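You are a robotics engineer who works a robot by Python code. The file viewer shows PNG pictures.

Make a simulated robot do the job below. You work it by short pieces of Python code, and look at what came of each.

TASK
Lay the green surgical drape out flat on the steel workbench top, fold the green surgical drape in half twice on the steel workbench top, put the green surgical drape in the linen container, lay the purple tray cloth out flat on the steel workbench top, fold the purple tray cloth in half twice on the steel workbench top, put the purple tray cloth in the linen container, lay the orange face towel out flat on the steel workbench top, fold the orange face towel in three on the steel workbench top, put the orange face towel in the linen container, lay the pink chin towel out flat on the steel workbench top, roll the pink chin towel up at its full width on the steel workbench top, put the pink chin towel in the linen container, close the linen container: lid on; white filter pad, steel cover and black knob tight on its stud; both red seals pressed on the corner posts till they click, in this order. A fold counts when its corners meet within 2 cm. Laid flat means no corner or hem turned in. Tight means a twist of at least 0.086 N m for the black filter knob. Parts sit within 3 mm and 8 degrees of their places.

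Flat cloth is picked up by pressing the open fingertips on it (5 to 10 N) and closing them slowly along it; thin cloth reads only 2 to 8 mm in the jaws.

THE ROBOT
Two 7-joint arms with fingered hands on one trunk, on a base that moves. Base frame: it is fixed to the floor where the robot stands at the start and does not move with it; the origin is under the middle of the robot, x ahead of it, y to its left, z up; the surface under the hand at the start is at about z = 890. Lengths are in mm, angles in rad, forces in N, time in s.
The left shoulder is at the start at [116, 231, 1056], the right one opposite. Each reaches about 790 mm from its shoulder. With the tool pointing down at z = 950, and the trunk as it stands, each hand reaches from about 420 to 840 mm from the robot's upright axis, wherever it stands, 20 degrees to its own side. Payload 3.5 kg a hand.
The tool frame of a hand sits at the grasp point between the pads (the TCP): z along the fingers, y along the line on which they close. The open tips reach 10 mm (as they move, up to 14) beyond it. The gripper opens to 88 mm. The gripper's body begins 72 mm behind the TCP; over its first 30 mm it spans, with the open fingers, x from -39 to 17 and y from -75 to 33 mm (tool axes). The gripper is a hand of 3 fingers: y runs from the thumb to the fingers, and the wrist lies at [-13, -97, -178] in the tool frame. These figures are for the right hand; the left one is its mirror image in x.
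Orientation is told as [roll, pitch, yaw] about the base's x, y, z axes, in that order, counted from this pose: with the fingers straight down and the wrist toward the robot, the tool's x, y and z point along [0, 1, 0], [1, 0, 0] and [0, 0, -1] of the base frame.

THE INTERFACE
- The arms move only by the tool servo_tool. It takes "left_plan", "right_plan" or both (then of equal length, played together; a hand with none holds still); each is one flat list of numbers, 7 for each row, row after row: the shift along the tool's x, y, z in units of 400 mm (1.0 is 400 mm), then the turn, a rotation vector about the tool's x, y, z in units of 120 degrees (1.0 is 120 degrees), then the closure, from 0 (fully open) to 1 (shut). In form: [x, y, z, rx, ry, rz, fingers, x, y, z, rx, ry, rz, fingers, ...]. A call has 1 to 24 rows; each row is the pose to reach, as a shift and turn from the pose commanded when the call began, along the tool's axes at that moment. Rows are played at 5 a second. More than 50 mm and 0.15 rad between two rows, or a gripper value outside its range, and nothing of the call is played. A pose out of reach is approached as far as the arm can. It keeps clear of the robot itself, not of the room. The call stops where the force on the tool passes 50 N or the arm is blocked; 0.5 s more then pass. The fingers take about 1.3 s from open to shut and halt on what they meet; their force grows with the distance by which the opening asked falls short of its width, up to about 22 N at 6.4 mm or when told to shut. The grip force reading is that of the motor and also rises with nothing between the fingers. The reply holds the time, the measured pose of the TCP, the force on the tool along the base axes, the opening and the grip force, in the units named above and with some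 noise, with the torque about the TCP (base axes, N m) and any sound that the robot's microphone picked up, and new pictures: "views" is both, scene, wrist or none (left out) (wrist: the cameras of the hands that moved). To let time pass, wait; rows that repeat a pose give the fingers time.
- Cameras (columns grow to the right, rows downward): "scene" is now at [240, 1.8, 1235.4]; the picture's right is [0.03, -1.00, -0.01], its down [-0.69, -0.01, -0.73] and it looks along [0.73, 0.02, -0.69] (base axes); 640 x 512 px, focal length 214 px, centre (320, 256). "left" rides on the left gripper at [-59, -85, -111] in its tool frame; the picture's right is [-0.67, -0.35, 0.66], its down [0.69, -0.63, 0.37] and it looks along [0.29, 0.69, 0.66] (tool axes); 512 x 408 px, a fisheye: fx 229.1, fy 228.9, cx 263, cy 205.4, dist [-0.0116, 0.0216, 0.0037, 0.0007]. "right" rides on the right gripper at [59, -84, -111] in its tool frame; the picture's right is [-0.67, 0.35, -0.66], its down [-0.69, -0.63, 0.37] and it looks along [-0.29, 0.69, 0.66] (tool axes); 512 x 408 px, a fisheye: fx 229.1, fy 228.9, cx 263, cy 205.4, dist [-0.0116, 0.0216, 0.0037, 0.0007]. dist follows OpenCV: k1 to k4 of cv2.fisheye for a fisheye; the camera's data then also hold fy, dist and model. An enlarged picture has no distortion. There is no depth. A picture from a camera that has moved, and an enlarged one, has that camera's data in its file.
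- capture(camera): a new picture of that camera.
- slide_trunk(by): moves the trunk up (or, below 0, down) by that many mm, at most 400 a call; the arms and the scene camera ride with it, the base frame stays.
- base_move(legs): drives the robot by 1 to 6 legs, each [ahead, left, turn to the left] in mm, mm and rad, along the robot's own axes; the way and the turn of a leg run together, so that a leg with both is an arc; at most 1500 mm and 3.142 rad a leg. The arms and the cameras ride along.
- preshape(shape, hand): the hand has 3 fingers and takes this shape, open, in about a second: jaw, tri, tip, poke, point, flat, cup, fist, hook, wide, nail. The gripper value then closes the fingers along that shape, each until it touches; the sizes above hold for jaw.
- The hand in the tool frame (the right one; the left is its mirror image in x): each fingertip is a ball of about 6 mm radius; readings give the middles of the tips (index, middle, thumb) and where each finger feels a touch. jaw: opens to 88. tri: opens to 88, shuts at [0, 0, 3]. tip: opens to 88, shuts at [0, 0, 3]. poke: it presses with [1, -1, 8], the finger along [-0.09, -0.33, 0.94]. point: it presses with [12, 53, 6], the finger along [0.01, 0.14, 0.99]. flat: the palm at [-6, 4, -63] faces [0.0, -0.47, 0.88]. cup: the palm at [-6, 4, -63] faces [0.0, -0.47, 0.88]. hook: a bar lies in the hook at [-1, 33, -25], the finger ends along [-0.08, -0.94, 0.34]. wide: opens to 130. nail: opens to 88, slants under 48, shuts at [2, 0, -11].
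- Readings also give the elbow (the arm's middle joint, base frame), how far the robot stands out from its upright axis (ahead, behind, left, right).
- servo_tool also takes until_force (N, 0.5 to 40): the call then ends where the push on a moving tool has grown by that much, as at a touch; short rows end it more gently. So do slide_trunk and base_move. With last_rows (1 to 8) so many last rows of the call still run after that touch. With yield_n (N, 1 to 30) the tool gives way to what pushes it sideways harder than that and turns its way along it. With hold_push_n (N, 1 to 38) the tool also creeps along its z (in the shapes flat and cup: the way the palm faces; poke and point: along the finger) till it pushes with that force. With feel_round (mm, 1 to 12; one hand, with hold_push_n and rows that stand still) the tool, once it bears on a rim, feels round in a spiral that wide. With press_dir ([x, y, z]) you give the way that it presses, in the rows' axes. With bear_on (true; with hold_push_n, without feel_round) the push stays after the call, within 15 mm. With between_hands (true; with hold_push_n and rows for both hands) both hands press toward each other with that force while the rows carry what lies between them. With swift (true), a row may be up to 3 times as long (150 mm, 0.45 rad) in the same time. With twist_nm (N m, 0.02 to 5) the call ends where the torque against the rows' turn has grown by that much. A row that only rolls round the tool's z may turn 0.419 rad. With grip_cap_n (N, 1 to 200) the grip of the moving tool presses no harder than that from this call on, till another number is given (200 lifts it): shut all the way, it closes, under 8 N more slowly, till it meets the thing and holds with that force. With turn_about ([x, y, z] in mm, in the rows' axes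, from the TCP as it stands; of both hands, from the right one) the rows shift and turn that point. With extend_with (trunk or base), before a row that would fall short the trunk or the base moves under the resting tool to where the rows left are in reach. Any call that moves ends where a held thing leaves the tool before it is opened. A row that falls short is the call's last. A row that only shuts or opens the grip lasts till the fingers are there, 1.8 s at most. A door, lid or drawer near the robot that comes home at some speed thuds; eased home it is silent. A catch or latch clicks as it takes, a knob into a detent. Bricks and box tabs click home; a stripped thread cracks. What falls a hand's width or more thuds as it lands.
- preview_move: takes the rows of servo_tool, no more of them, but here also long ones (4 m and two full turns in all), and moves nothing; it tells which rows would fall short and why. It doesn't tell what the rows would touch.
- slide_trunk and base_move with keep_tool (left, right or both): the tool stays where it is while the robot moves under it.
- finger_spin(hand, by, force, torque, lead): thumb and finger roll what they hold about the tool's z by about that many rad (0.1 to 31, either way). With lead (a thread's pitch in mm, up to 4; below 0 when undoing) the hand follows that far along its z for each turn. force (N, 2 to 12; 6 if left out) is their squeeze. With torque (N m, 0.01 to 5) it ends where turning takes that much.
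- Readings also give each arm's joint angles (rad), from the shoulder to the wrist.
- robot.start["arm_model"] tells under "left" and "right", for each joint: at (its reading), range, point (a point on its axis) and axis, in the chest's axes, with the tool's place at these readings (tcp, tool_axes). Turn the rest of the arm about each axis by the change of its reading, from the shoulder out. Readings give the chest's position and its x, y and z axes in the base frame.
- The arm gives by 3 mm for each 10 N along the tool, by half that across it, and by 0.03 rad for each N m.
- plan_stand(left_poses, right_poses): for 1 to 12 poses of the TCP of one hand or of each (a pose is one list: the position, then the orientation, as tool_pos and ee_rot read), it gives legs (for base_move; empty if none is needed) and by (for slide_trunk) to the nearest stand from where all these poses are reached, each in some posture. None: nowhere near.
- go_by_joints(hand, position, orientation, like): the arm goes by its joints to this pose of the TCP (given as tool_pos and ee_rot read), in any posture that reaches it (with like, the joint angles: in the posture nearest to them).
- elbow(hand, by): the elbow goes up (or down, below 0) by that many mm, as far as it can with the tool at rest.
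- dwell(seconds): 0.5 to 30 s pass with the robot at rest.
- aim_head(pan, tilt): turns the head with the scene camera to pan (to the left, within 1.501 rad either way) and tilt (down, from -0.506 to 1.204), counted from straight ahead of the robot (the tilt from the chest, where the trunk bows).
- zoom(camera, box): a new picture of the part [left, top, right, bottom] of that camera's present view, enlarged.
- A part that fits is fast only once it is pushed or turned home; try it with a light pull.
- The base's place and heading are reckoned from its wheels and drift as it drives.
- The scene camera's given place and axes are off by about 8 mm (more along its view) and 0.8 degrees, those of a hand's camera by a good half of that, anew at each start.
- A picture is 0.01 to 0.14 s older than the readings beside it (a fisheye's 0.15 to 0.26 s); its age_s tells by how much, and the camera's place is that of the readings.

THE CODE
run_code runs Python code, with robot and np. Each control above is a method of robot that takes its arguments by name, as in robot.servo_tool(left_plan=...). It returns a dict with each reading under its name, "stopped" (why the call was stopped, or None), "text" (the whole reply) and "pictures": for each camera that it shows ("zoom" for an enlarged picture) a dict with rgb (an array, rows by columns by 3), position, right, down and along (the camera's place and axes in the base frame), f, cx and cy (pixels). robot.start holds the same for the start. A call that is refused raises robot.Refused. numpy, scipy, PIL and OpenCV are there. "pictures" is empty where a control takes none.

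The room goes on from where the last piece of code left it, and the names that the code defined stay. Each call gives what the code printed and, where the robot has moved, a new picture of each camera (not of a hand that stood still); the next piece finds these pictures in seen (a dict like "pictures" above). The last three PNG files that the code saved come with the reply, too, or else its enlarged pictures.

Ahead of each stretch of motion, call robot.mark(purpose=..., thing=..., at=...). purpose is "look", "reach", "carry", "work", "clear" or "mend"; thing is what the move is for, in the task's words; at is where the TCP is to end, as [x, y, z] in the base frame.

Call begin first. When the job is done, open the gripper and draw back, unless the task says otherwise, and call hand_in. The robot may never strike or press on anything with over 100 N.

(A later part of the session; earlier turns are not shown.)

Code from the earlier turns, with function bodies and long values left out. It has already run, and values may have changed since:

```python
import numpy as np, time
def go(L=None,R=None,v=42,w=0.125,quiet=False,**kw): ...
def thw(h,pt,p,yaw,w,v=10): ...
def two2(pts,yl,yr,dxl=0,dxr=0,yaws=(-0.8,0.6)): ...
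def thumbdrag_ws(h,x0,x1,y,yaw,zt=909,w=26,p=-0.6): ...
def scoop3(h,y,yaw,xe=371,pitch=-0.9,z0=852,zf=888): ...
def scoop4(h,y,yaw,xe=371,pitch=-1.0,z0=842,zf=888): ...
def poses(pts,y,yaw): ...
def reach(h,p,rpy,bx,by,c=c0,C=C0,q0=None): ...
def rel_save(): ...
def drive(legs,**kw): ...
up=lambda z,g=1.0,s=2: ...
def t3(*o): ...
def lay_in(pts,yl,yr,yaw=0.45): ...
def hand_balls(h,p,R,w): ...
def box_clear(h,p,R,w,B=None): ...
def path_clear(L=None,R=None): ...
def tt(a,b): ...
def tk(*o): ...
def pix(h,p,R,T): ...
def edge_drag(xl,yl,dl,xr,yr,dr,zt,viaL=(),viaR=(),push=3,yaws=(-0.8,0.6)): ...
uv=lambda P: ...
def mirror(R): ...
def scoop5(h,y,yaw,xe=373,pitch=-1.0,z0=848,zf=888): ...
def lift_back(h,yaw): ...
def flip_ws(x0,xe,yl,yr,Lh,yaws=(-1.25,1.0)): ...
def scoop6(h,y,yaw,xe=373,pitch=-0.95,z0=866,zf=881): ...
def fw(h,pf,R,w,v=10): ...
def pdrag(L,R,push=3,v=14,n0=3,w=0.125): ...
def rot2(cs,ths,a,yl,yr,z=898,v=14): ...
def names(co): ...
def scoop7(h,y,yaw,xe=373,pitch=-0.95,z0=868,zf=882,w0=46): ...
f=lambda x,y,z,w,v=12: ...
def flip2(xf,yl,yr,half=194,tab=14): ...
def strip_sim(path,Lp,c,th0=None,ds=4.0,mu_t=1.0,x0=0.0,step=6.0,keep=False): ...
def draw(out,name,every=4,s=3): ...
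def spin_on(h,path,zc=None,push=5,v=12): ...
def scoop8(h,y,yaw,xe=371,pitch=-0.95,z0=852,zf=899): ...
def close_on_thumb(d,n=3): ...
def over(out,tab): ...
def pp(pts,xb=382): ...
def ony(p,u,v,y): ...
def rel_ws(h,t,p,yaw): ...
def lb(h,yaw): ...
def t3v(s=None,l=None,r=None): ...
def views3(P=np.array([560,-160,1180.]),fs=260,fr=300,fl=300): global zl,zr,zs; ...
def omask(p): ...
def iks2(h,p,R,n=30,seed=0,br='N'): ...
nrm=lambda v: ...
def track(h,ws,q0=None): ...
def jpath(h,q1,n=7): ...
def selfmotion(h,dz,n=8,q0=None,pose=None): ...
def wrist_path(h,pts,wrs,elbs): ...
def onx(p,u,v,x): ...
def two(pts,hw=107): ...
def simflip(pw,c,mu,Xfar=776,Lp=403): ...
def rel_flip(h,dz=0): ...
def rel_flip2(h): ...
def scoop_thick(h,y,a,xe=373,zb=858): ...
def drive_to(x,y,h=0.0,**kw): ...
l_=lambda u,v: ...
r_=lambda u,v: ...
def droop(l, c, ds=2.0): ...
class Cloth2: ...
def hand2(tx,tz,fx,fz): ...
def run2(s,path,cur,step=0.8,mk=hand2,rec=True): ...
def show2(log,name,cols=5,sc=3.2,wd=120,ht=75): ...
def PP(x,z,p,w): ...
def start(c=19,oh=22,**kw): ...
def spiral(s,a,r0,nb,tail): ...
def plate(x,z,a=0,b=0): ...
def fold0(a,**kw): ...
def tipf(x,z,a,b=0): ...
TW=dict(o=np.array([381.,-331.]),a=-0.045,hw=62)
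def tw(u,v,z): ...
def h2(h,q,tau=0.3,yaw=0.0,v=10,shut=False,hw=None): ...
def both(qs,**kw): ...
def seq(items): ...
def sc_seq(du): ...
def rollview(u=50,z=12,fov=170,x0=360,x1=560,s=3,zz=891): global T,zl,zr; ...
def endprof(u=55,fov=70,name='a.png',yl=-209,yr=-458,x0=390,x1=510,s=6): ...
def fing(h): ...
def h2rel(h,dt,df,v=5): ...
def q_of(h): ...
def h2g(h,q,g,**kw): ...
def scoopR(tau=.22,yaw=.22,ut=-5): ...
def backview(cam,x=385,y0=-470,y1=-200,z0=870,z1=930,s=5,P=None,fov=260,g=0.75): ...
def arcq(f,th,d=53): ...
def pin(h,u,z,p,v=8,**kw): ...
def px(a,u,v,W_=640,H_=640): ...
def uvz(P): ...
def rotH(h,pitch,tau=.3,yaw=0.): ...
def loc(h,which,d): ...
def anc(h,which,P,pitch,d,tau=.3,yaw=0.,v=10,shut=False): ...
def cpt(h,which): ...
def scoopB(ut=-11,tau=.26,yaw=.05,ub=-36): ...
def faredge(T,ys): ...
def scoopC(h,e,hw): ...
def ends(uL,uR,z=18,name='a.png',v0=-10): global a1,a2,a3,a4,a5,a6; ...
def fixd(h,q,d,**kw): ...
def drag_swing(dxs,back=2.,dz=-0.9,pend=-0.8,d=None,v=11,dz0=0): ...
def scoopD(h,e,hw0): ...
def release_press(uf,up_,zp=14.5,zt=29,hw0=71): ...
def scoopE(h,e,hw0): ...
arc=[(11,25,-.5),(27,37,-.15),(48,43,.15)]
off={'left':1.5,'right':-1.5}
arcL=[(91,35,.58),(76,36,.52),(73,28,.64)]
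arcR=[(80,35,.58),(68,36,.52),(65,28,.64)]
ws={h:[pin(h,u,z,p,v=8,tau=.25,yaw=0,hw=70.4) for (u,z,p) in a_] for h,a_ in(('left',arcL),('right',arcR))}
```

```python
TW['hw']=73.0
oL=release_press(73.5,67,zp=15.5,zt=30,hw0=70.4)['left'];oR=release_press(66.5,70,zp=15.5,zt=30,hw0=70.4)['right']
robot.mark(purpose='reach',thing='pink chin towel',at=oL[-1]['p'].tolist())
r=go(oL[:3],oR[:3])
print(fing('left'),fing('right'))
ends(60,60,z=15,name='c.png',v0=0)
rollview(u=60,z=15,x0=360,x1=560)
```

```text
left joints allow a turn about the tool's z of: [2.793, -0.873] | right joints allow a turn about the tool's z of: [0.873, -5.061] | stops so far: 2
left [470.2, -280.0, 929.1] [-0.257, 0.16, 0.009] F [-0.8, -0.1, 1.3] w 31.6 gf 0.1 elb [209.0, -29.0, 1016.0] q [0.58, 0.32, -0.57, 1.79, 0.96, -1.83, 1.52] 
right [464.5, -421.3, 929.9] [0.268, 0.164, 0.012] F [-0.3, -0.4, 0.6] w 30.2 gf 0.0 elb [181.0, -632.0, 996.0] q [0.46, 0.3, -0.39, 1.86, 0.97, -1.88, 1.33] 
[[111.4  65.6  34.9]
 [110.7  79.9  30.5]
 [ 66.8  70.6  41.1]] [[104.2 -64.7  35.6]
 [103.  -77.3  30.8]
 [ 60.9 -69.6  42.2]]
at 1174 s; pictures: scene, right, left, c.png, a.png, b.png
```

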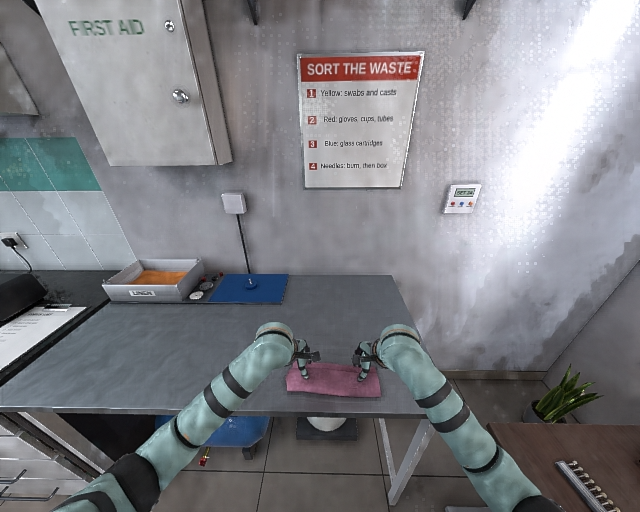

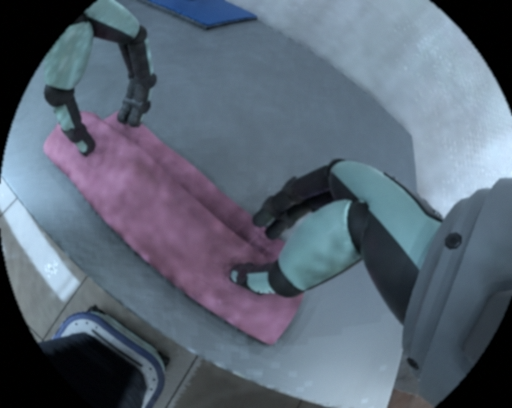

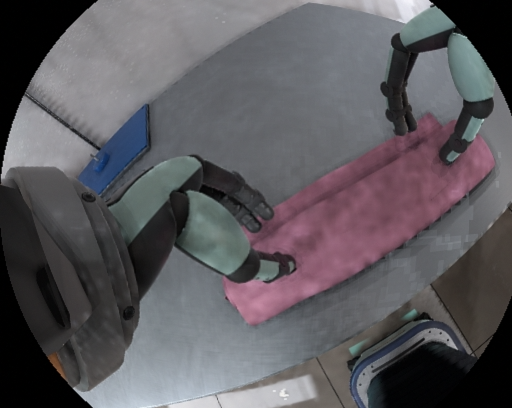

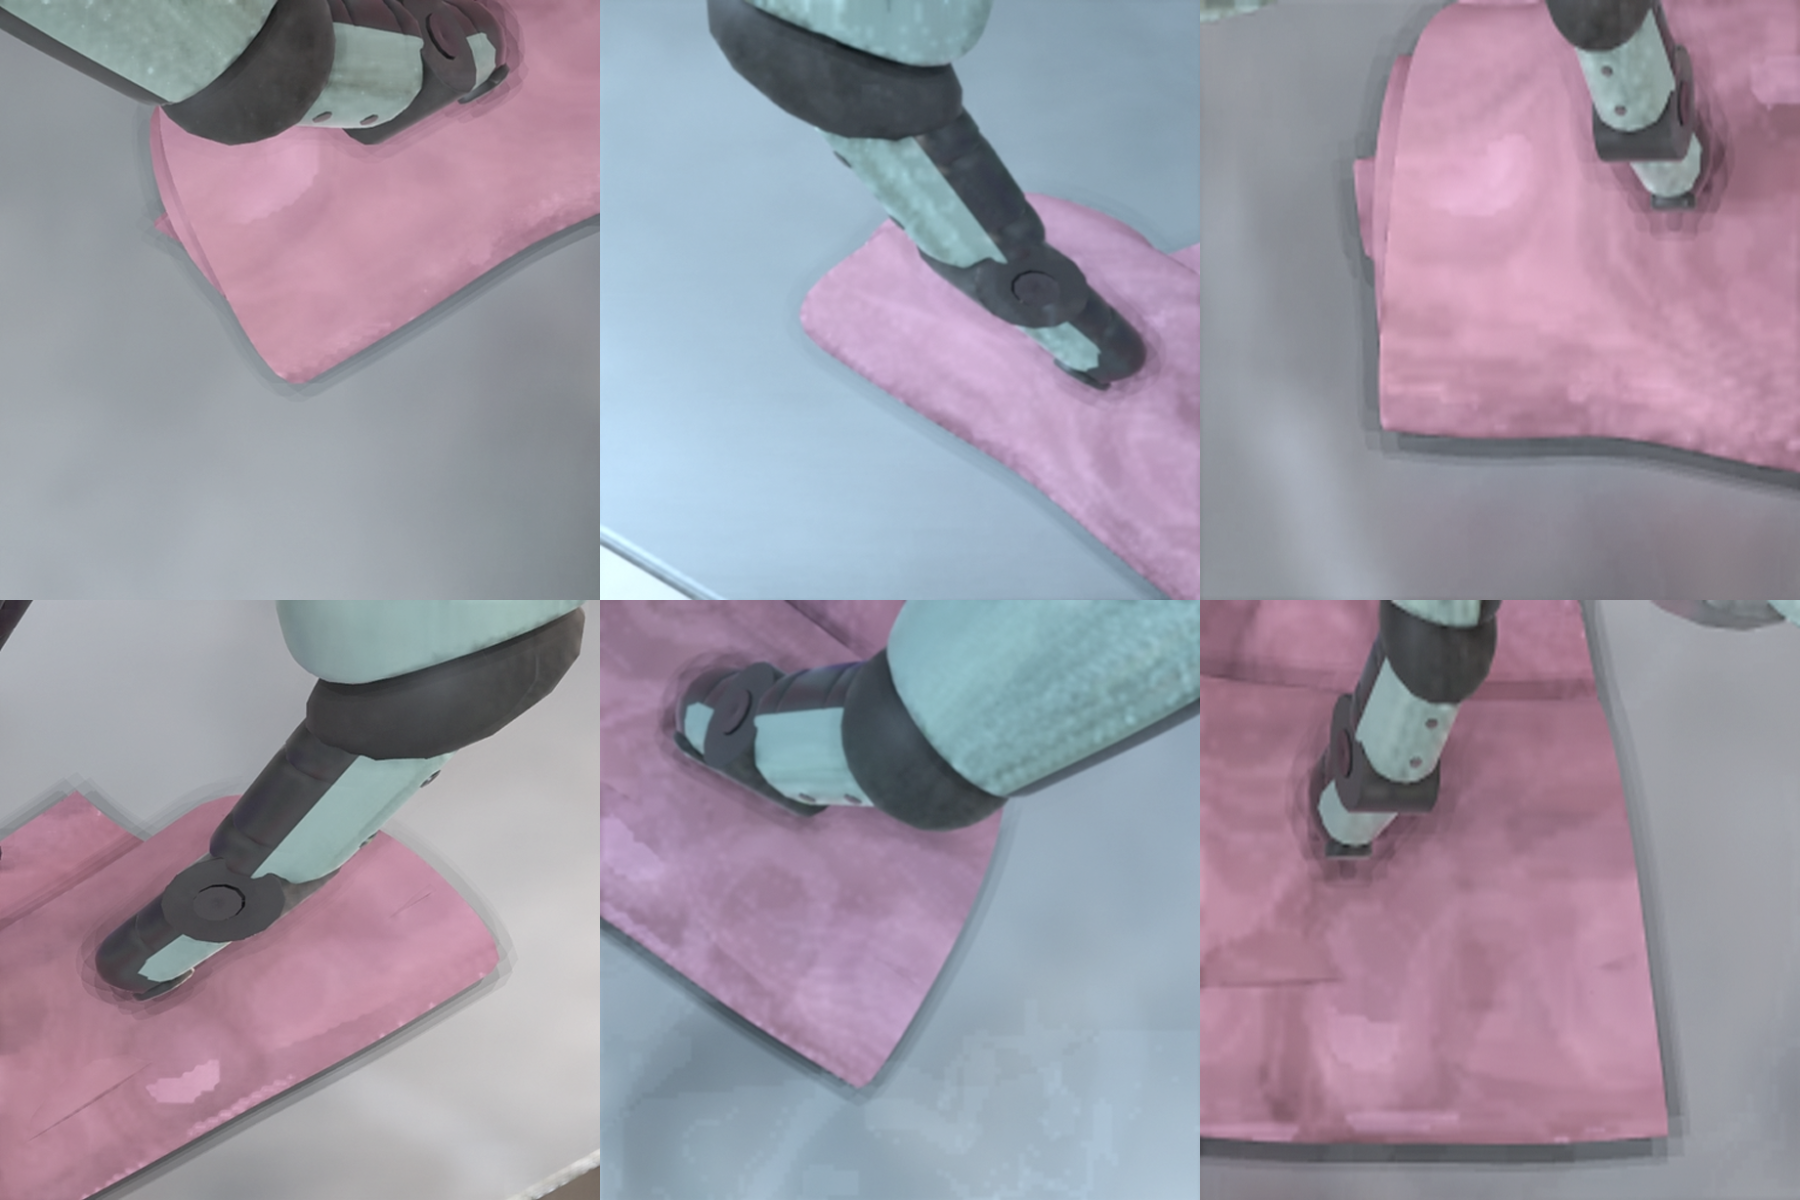

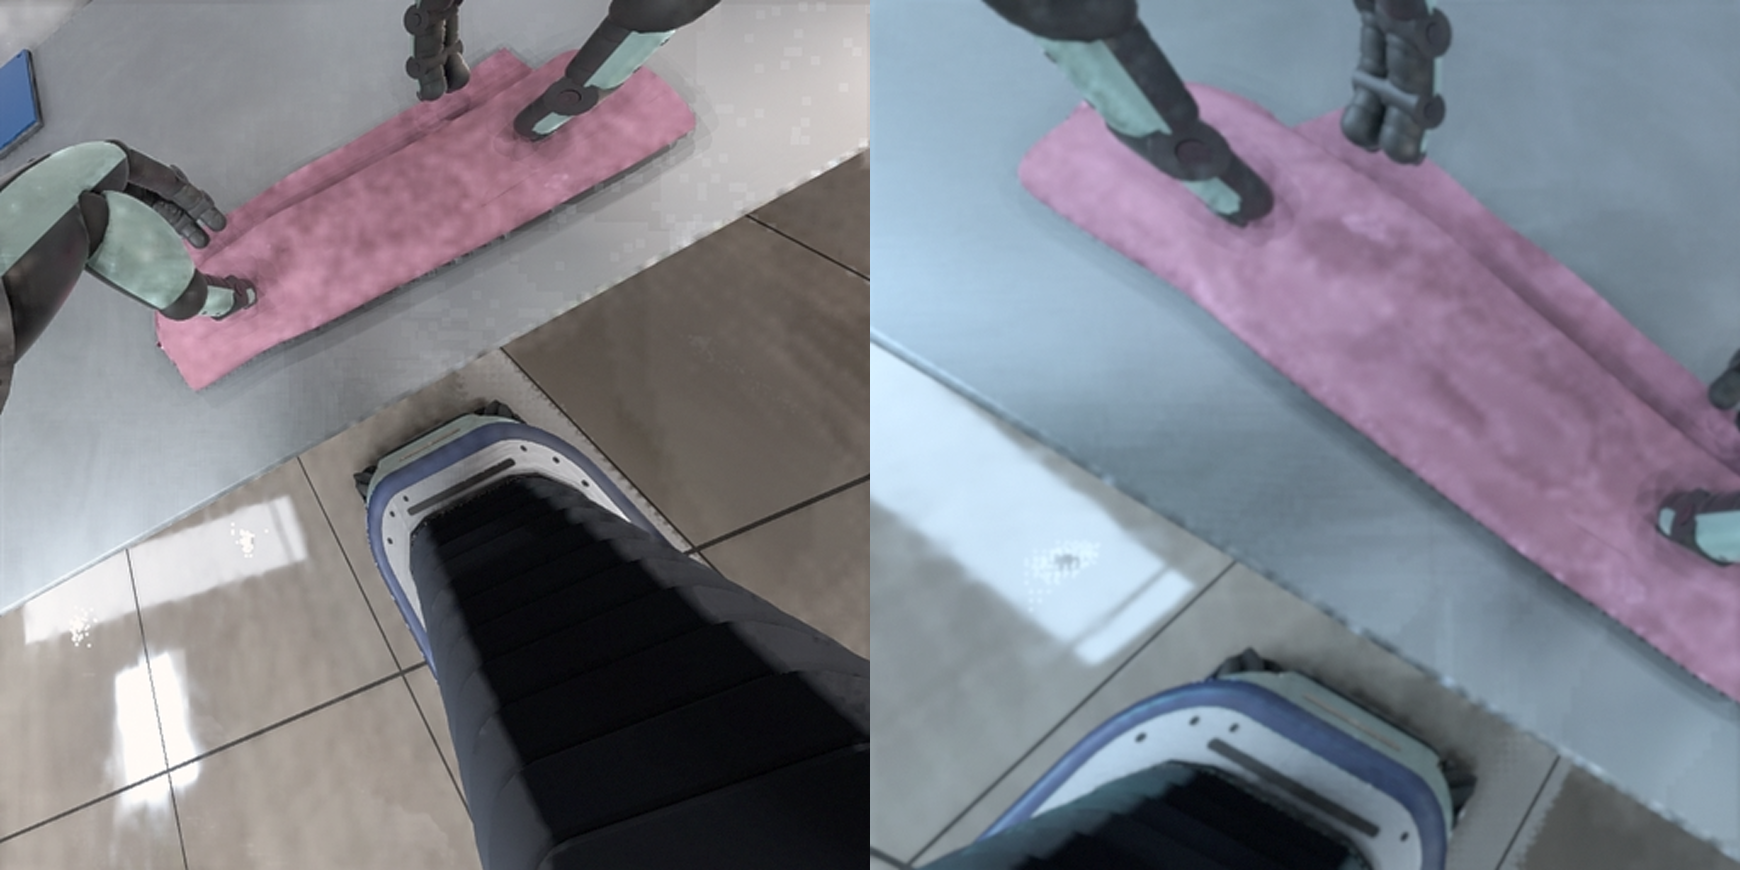

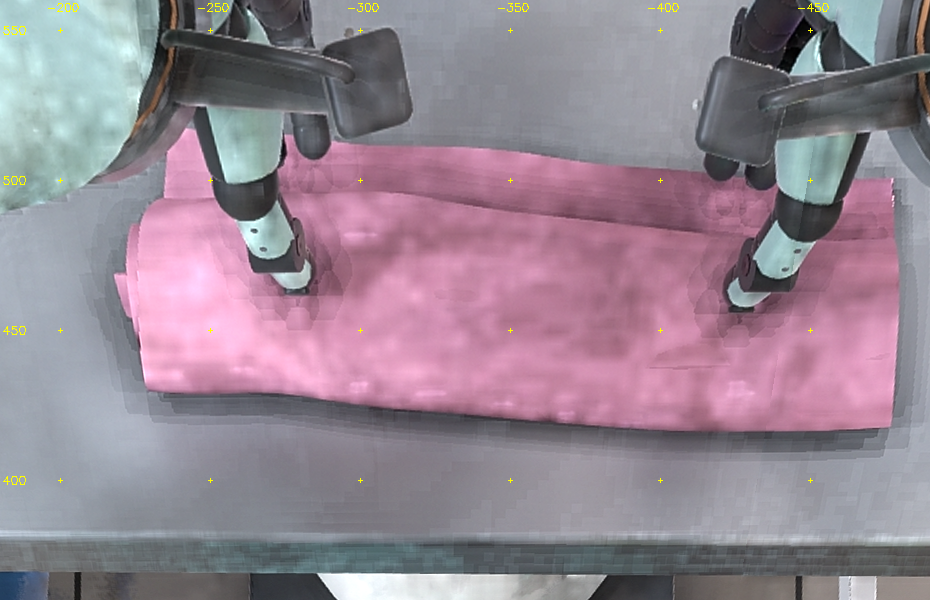

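```python
oL=release_press(73.5,80,zp=16,zt=31,hw0=70.4)['left'];oR=release_press(66.5,66.5,zp=16,zt=31,hw0=70.4)['right']
robot.mark(purpose='reach',thing='pink chin towel',at=oL[-1]['p'].tolist())
r=go(oL[3:],oR[3:])
print(fing('left'),fing('right'))
rollview(u=65,z=12,x0=360,x1=560)
```

```text
left joints allow a turn about the tool's z of: [5.236, -0.698] | right joints allow a turn about the tool's z of: [0.698, -5.061] | stops so far: 2
left [432.5, -280.6, 906.4] [-0.257, 0.043, 0.011] F [-0.3, 0.7, -0.5] w 43.0 gf 0.0 elb [172.0, -9.0, 994.0] q [0.44, 0.36, -0.67, 1.95, 0.72, -1.7, 1.52] 
right [421.5, -421.0, 909.1] [0.262, 0.043, 0.01] F [-0.5, 0.5, 2.2] w 43.2 gf 0.2 elb [125.0, -652.0, 977.0] q [0.27, 0.34, -0.48, 2.04, 0.75, -1.71, 1.3] 
[[80.  65.6 14.1]
 [80.9 79.8 10.5]
 [22.  70.5 15. ]] [[ 67.3 -63.9  16.6]
 [ 68.8 -77.1  13.8]
 [ 10.6 -68.4  19.3]]
at 1176 s; pictures: scene, right, left, a.png, b.png
```

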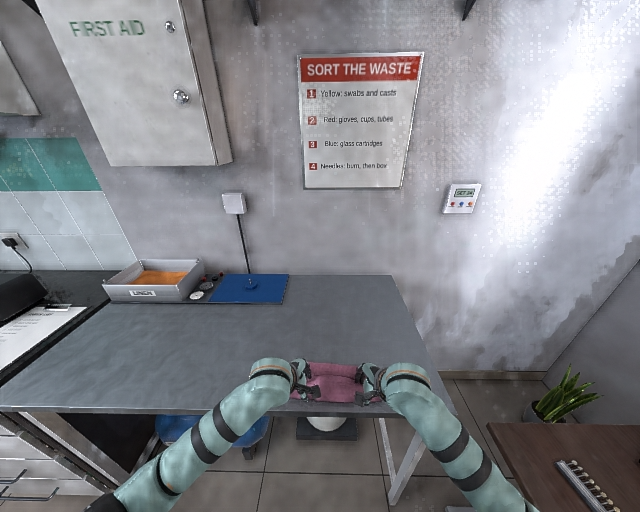

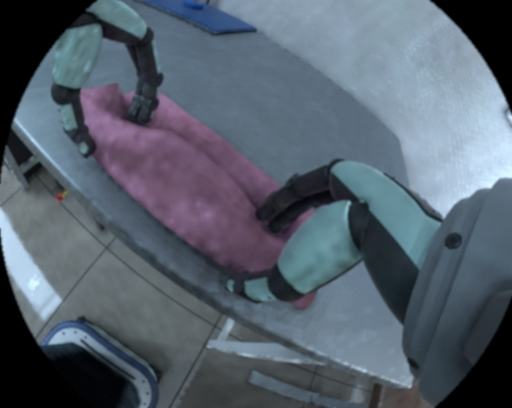

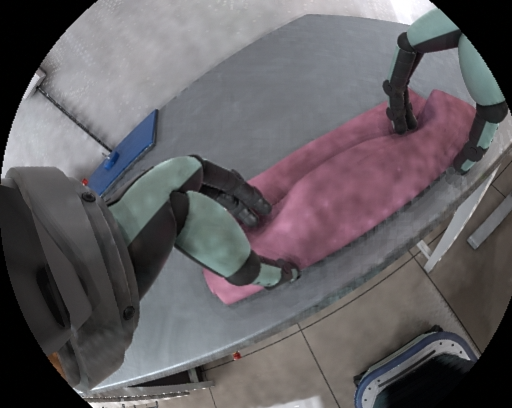

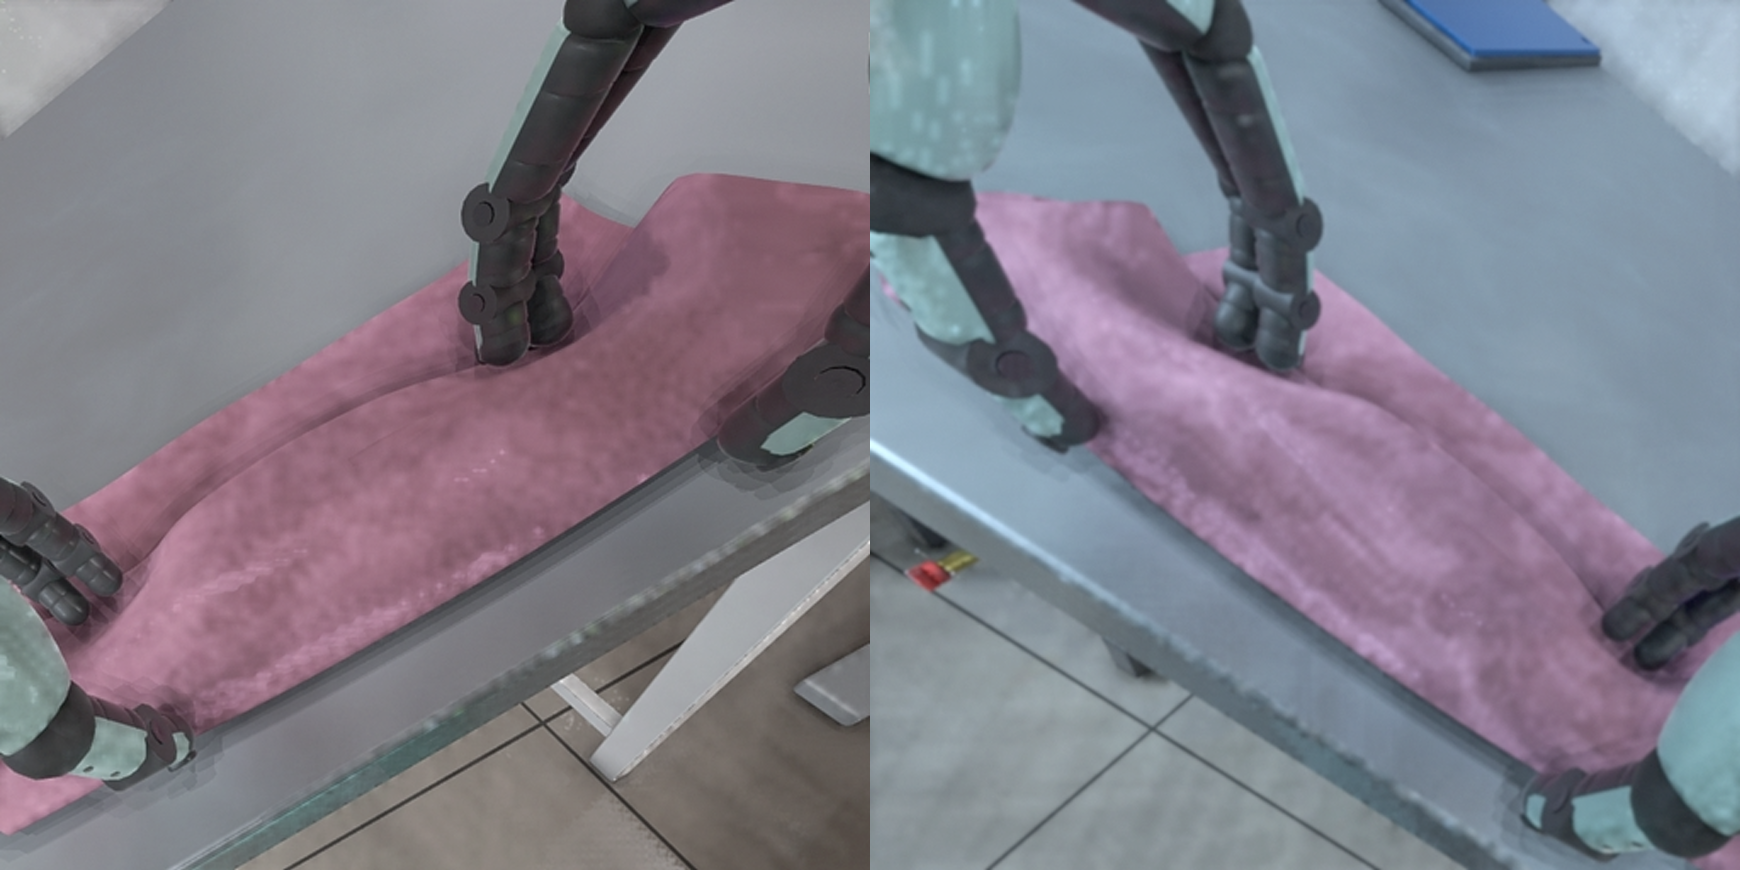

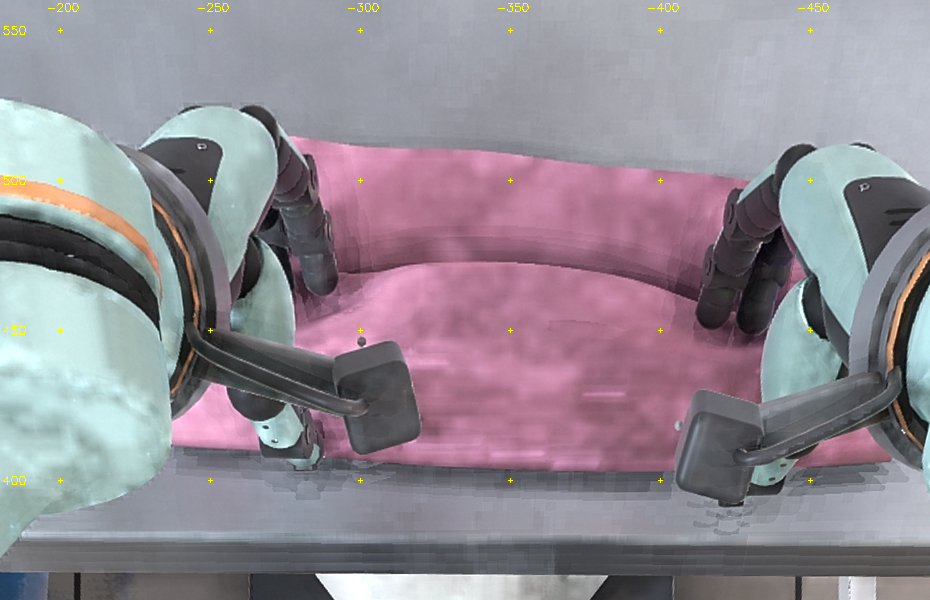

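```python
def thumb_path(h,pts,d=57,hw=70,tau=.26):
    s=1 if h=='left' else -1;o=[]
    for u,z,p,v in pts:
        o.append(fixd(h,[u,z,u+d*np.cos(p),z-d*np.sin(p)],d,v=v,hw=hw,tau=tau))
    return o
ur={'left':24.5,'right':17.5}
pts=[(-3,20,-.35,9),(4,29,-.42,8),(18,34,-.38,9),(40,35,-.28,10)]
ws={h:thumb_path(h,[(ur[h]+u,z,p,v) for u,z,p,v in pts],hw=69.5) for h in ur}
robot.mark(purpose='work',thing='pink chin towel',at=ws['left'][-1]['p'].tolist())
r=go(ws['left'],ws['right'])
print(fing('left'),fing('right'))
ends(75,65,z=15,name='c.png',v0=0)
rollview(u=70,z=15,x0=360,x1=560)
```

```text
left joints allow a turn about the tool's z of: [4.363, -0.698] | right joints allow a turn about the tool's z of: [0.698, -1.047] | stops so far: 2
left [472.8, -280.8, 933.5] [-0.254, -0.277, 0.01] F [0.2, 0.9, -0.2] w 43.9 gf 0.1 elb [173.0, 3.0, 1001.0] q [0.44, 0.41, -0.74, 1.96, 0.35, -1.42, 1.5] 
right [466.9, -420.9, 934.1] [0.264, -0.277, 0.012] F [-0.1, -0.4, 0.1] w 44.7 gf 0.0 elb [122.0, -663.0, 984.0] q [0.27, 0.38, -0.53, 2.03, 0.41, -1.33, 1.2] 
[[119.9  65.   50.1]
 [120.9  80.   46.3]
 [ 64.6  69.9  32.8]] [[112.4 -64.2  50.4]
 [114.7 -77.4  48.2]
 [ 57.8 -68.8  35.1]]
at 1179 s; pictures: scene, right, left, c.png, a.png, b.png
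```

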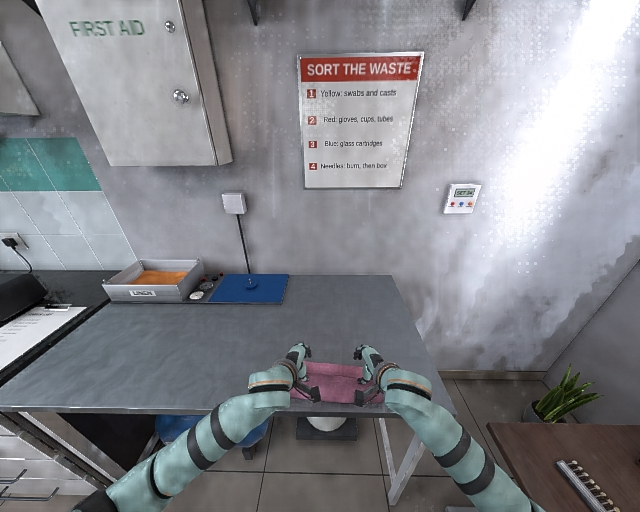

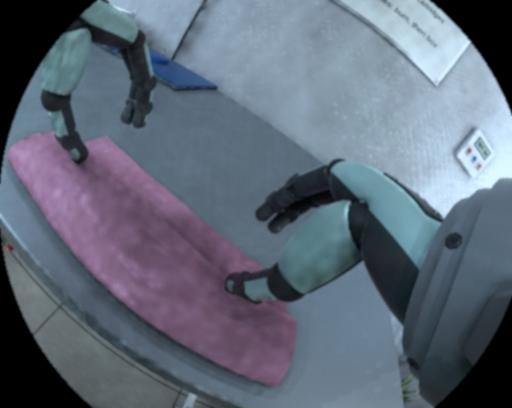

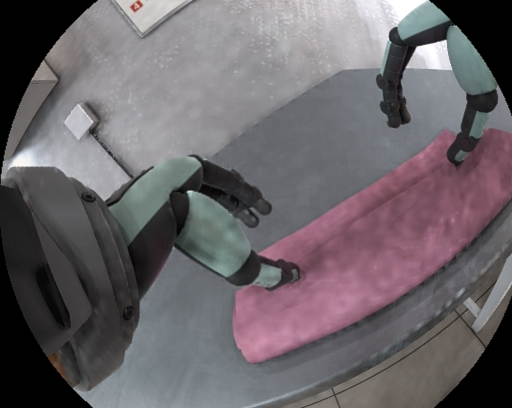

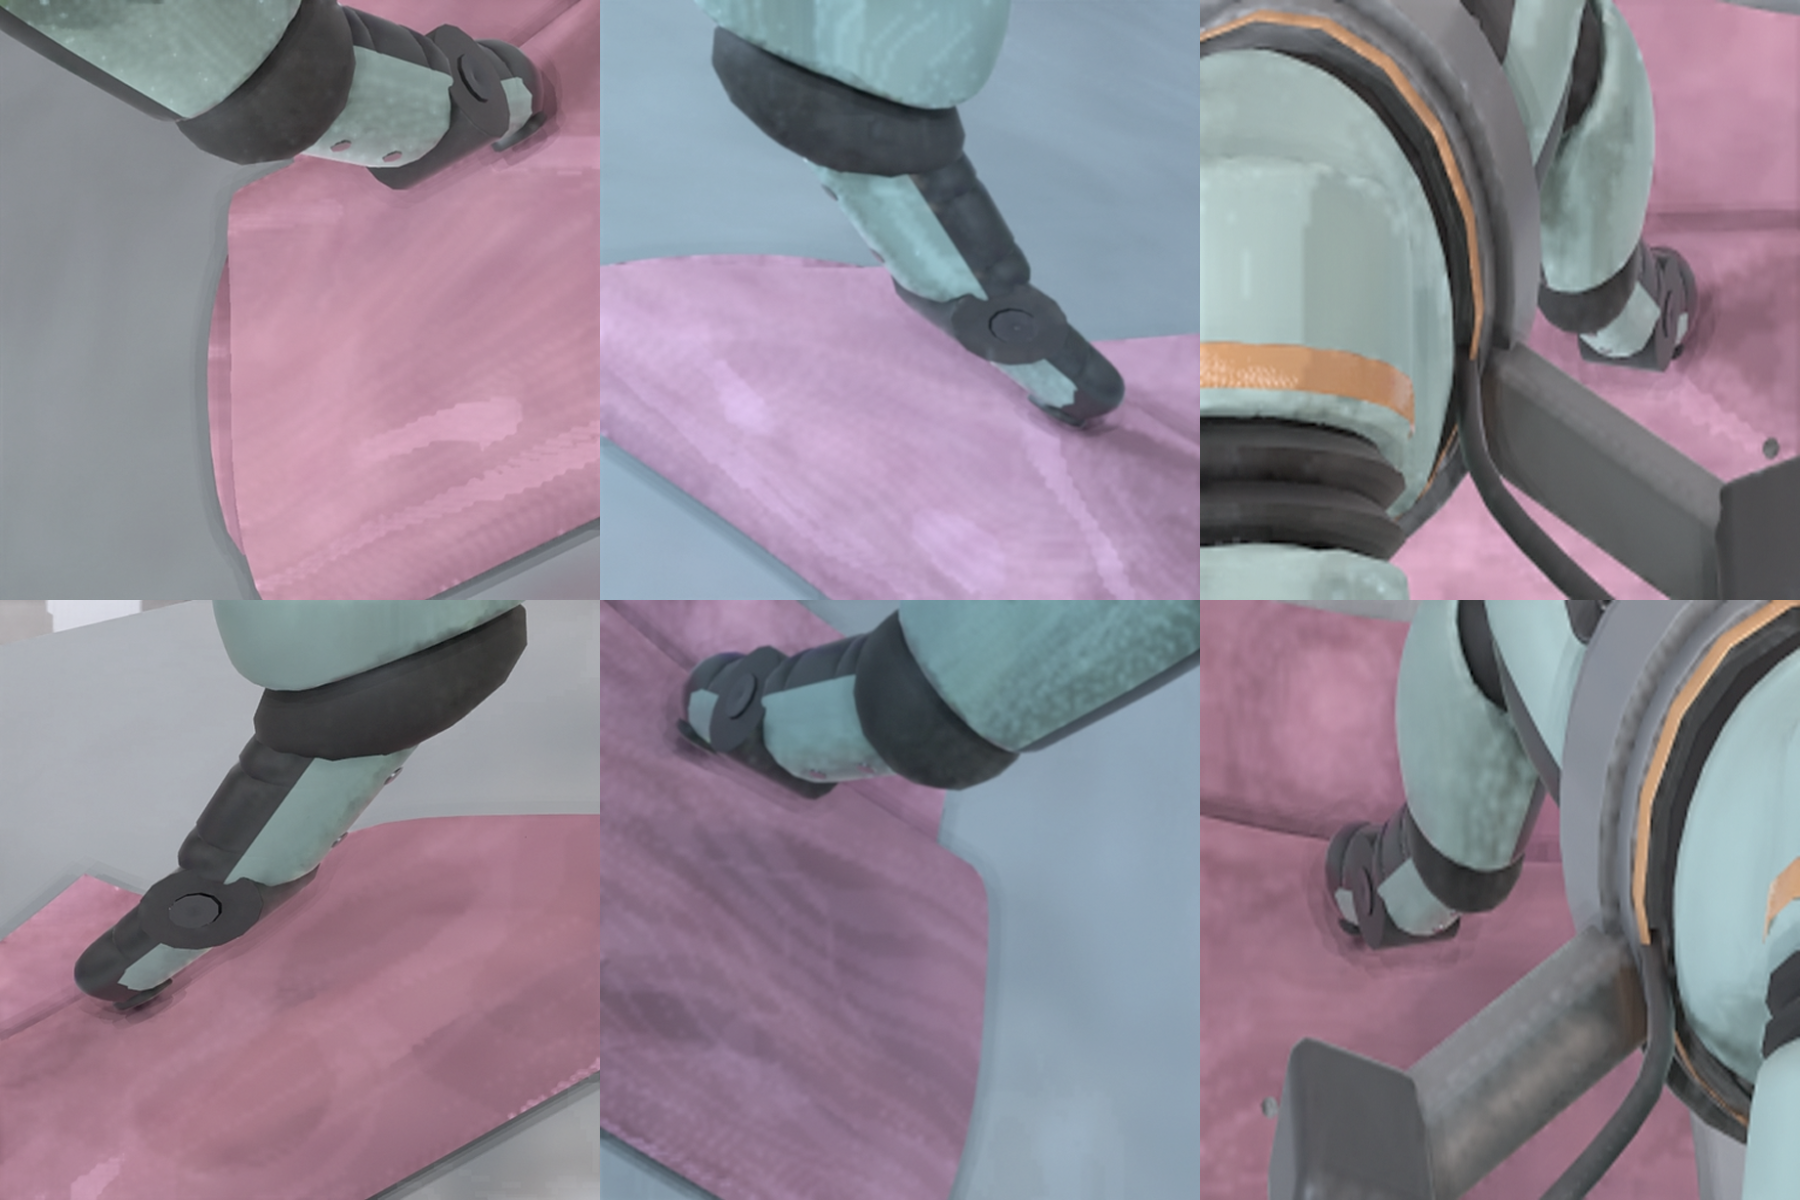

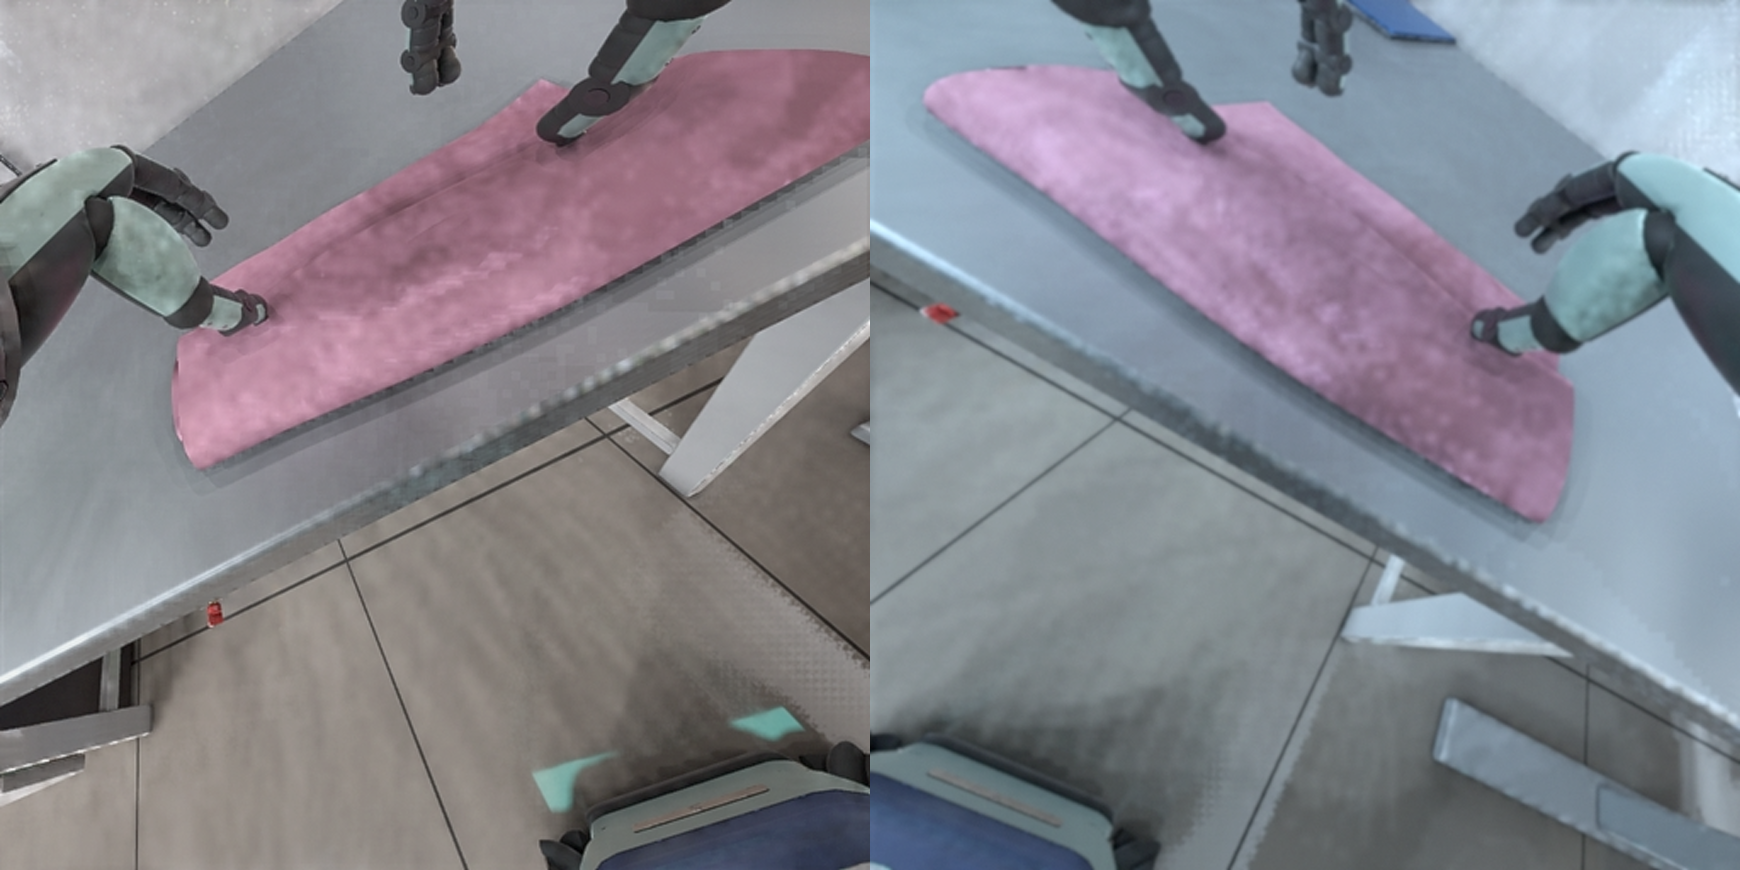

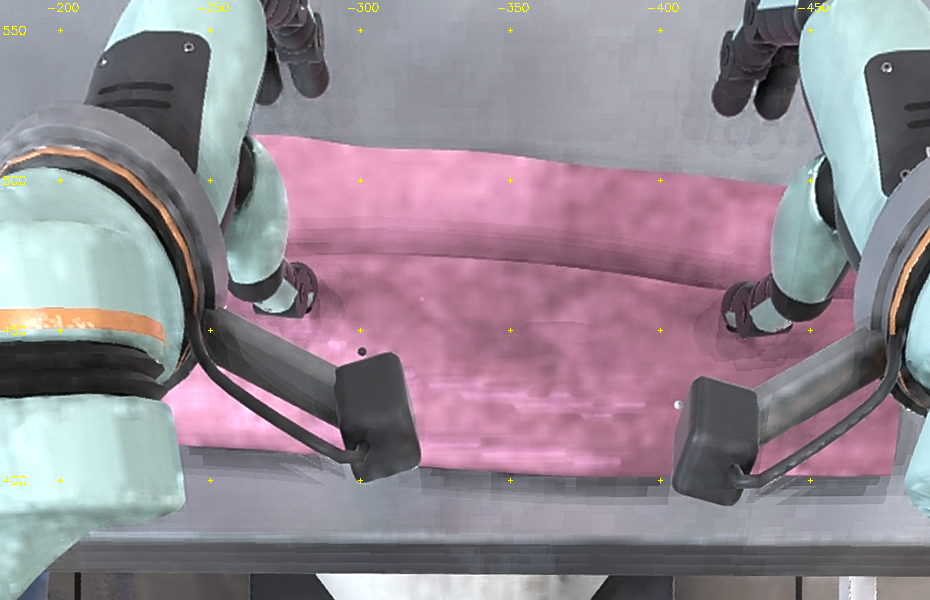

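```python
def press_ws(h,up_,zp=15.5,hw=69):
    k2=dict(tau=.26,hw=hw)
    return [fixd(h,[up_-36,42,up_+20,45],57,v=18,**k2),fixd(h,[up_-57,32,up_,32],57,v=14,**k2),fixd(h,[up_-57,zp+2.5,up_,zp],57,v=6,**k2)]
ws={'left':press_ws('left',60),'right':press_ws('right',51)}
robot.mark(purpose='reach',thing='pink chin towel',at=ws['left'][-1]['p'].tolist())
r=go(ws['left'],ws['right'])
print(fing('left'),fing('right'))
rollview(u=50,z=12,x0=360,x1=560)
```

```text
left joints allow a turn about the tool's z of: [5.236, -0.698] | right joints allow a turn about the tool's z of: [0.698, -5.236] | stops so far: 2
left [411.6, -282.3, 907.3] [-0.258, 0.046, 0.012] F [-0.3, 0.1, 2.4] w 44.9 gf 0.1 elb [154.0, -11.0, 987.0] q [0.38, 0.35, -0.67, 2.01, 0.71, -1.75, 1.54] 
right [406.2, -420.1, 908.7] [0.266, 0.04, 0.011] F [0.5, 0.9, 5.0] w 44.9 gf 0.0 elb [113.0, -651.0, 975.0] q [0.23, 0.33, -0.49, 2.09, 0.74, -1.73, 1.31] 
[[59.1 64.1 14.9]
 [59.4 77.5 12. ]
 [ 1.1 69.  16. ]] [[ 52.  -62.8  16.3]
 [ 52.4 -76.   12.7]
 [ -4.6 -67.4  18.8]]
at 1181 s; pictures: scene, right, left, a.png, b.png
```

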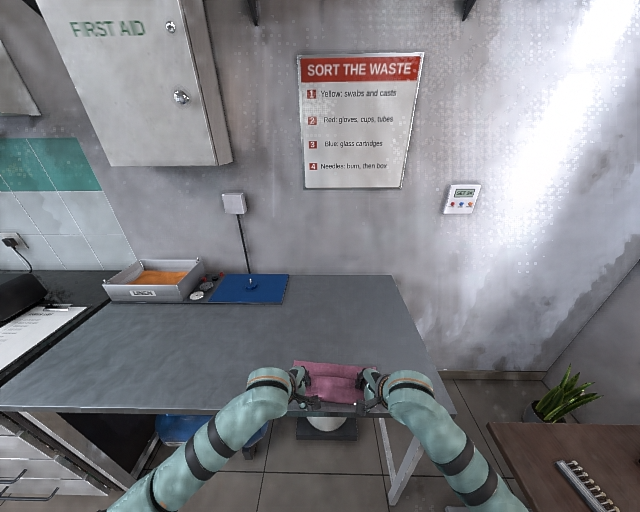

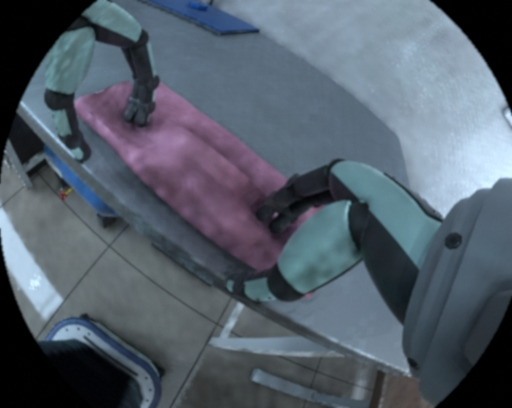

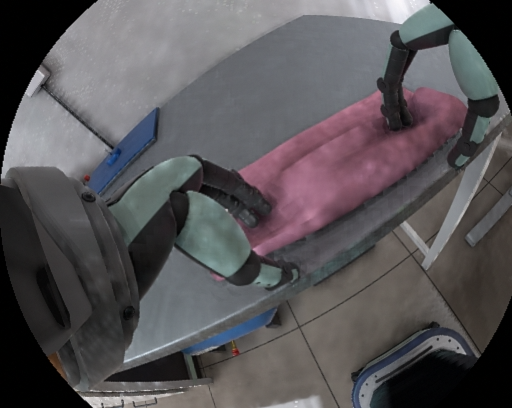

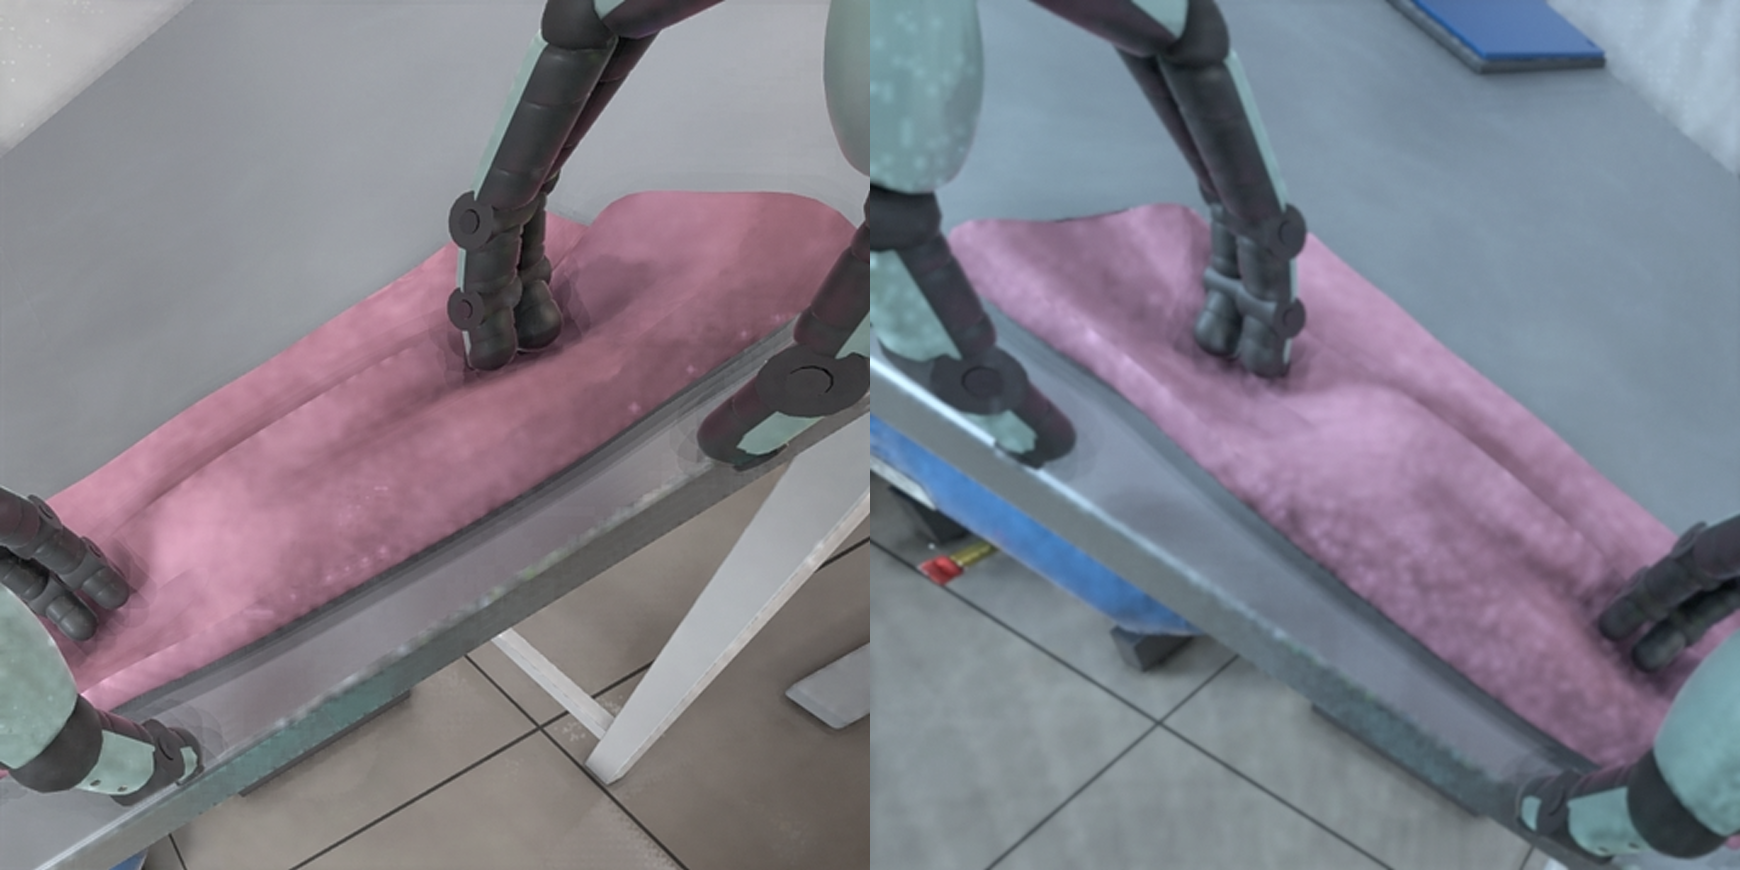

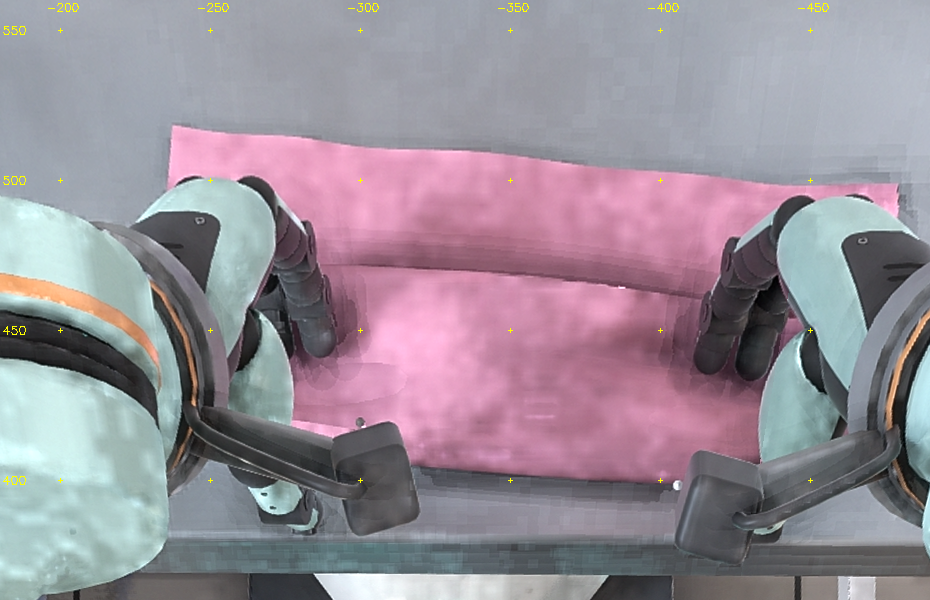

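```python
wl=drag_swing((46,36),d=57,dz0=0.2,pend=-0.76)['left'];wr=drag_swing((46,36),d=57,dz0=0.9,pend=-0.76)['right']
robot.mark(purpose='work',thing='pink chin towel',at=wl[-1]['p'].tolist())
r=go(wl,wr)
print(fing('left'),fing('right'))
ends(8,8,z=10,name='c.png',v0=0)
rollview(u=10,z=10,x0=340,x1=540)
```

```text
left joints allow a turn about the tool's z of: [2.967, -0.873] | right joints allow a turn about the tool's z of: [0.524, -2.793] | stops so far: 2
left [367.9, -281.7, 884.5] [-0.263, -0.76, -0.045] F [0.2, 0.2, 2.5] w 45.1 gf 0.0 elb [65.0, 43.0, 982.0] q [0.12, 0.54, -1.1, 1.98, -0.83, -1.07, 2.0] 
right [370.1, -422.5, 888.6] [0.277, -0.761, 0.057] F [0.0, 0.6, 4.3] w 45.5 gf 0.0 elb [-45.0, -657.0, 971.0] q [-0.25, 0.36, -0.62, 2.02, -0.94, -0.43, 1.51] 
[[  8.9  63.9  13.2]
 [ 11.9  78.7  10.7]
 [-31.7  71.1 -27.9]] [[ 10.8 -63.3  19.6]
 [ 14.6 -75.9  14.7]
 [-31.2 -70.3 -22. ]]
at 1184 s; pictures: scene, right, left, c.png, a.png, b.png
```

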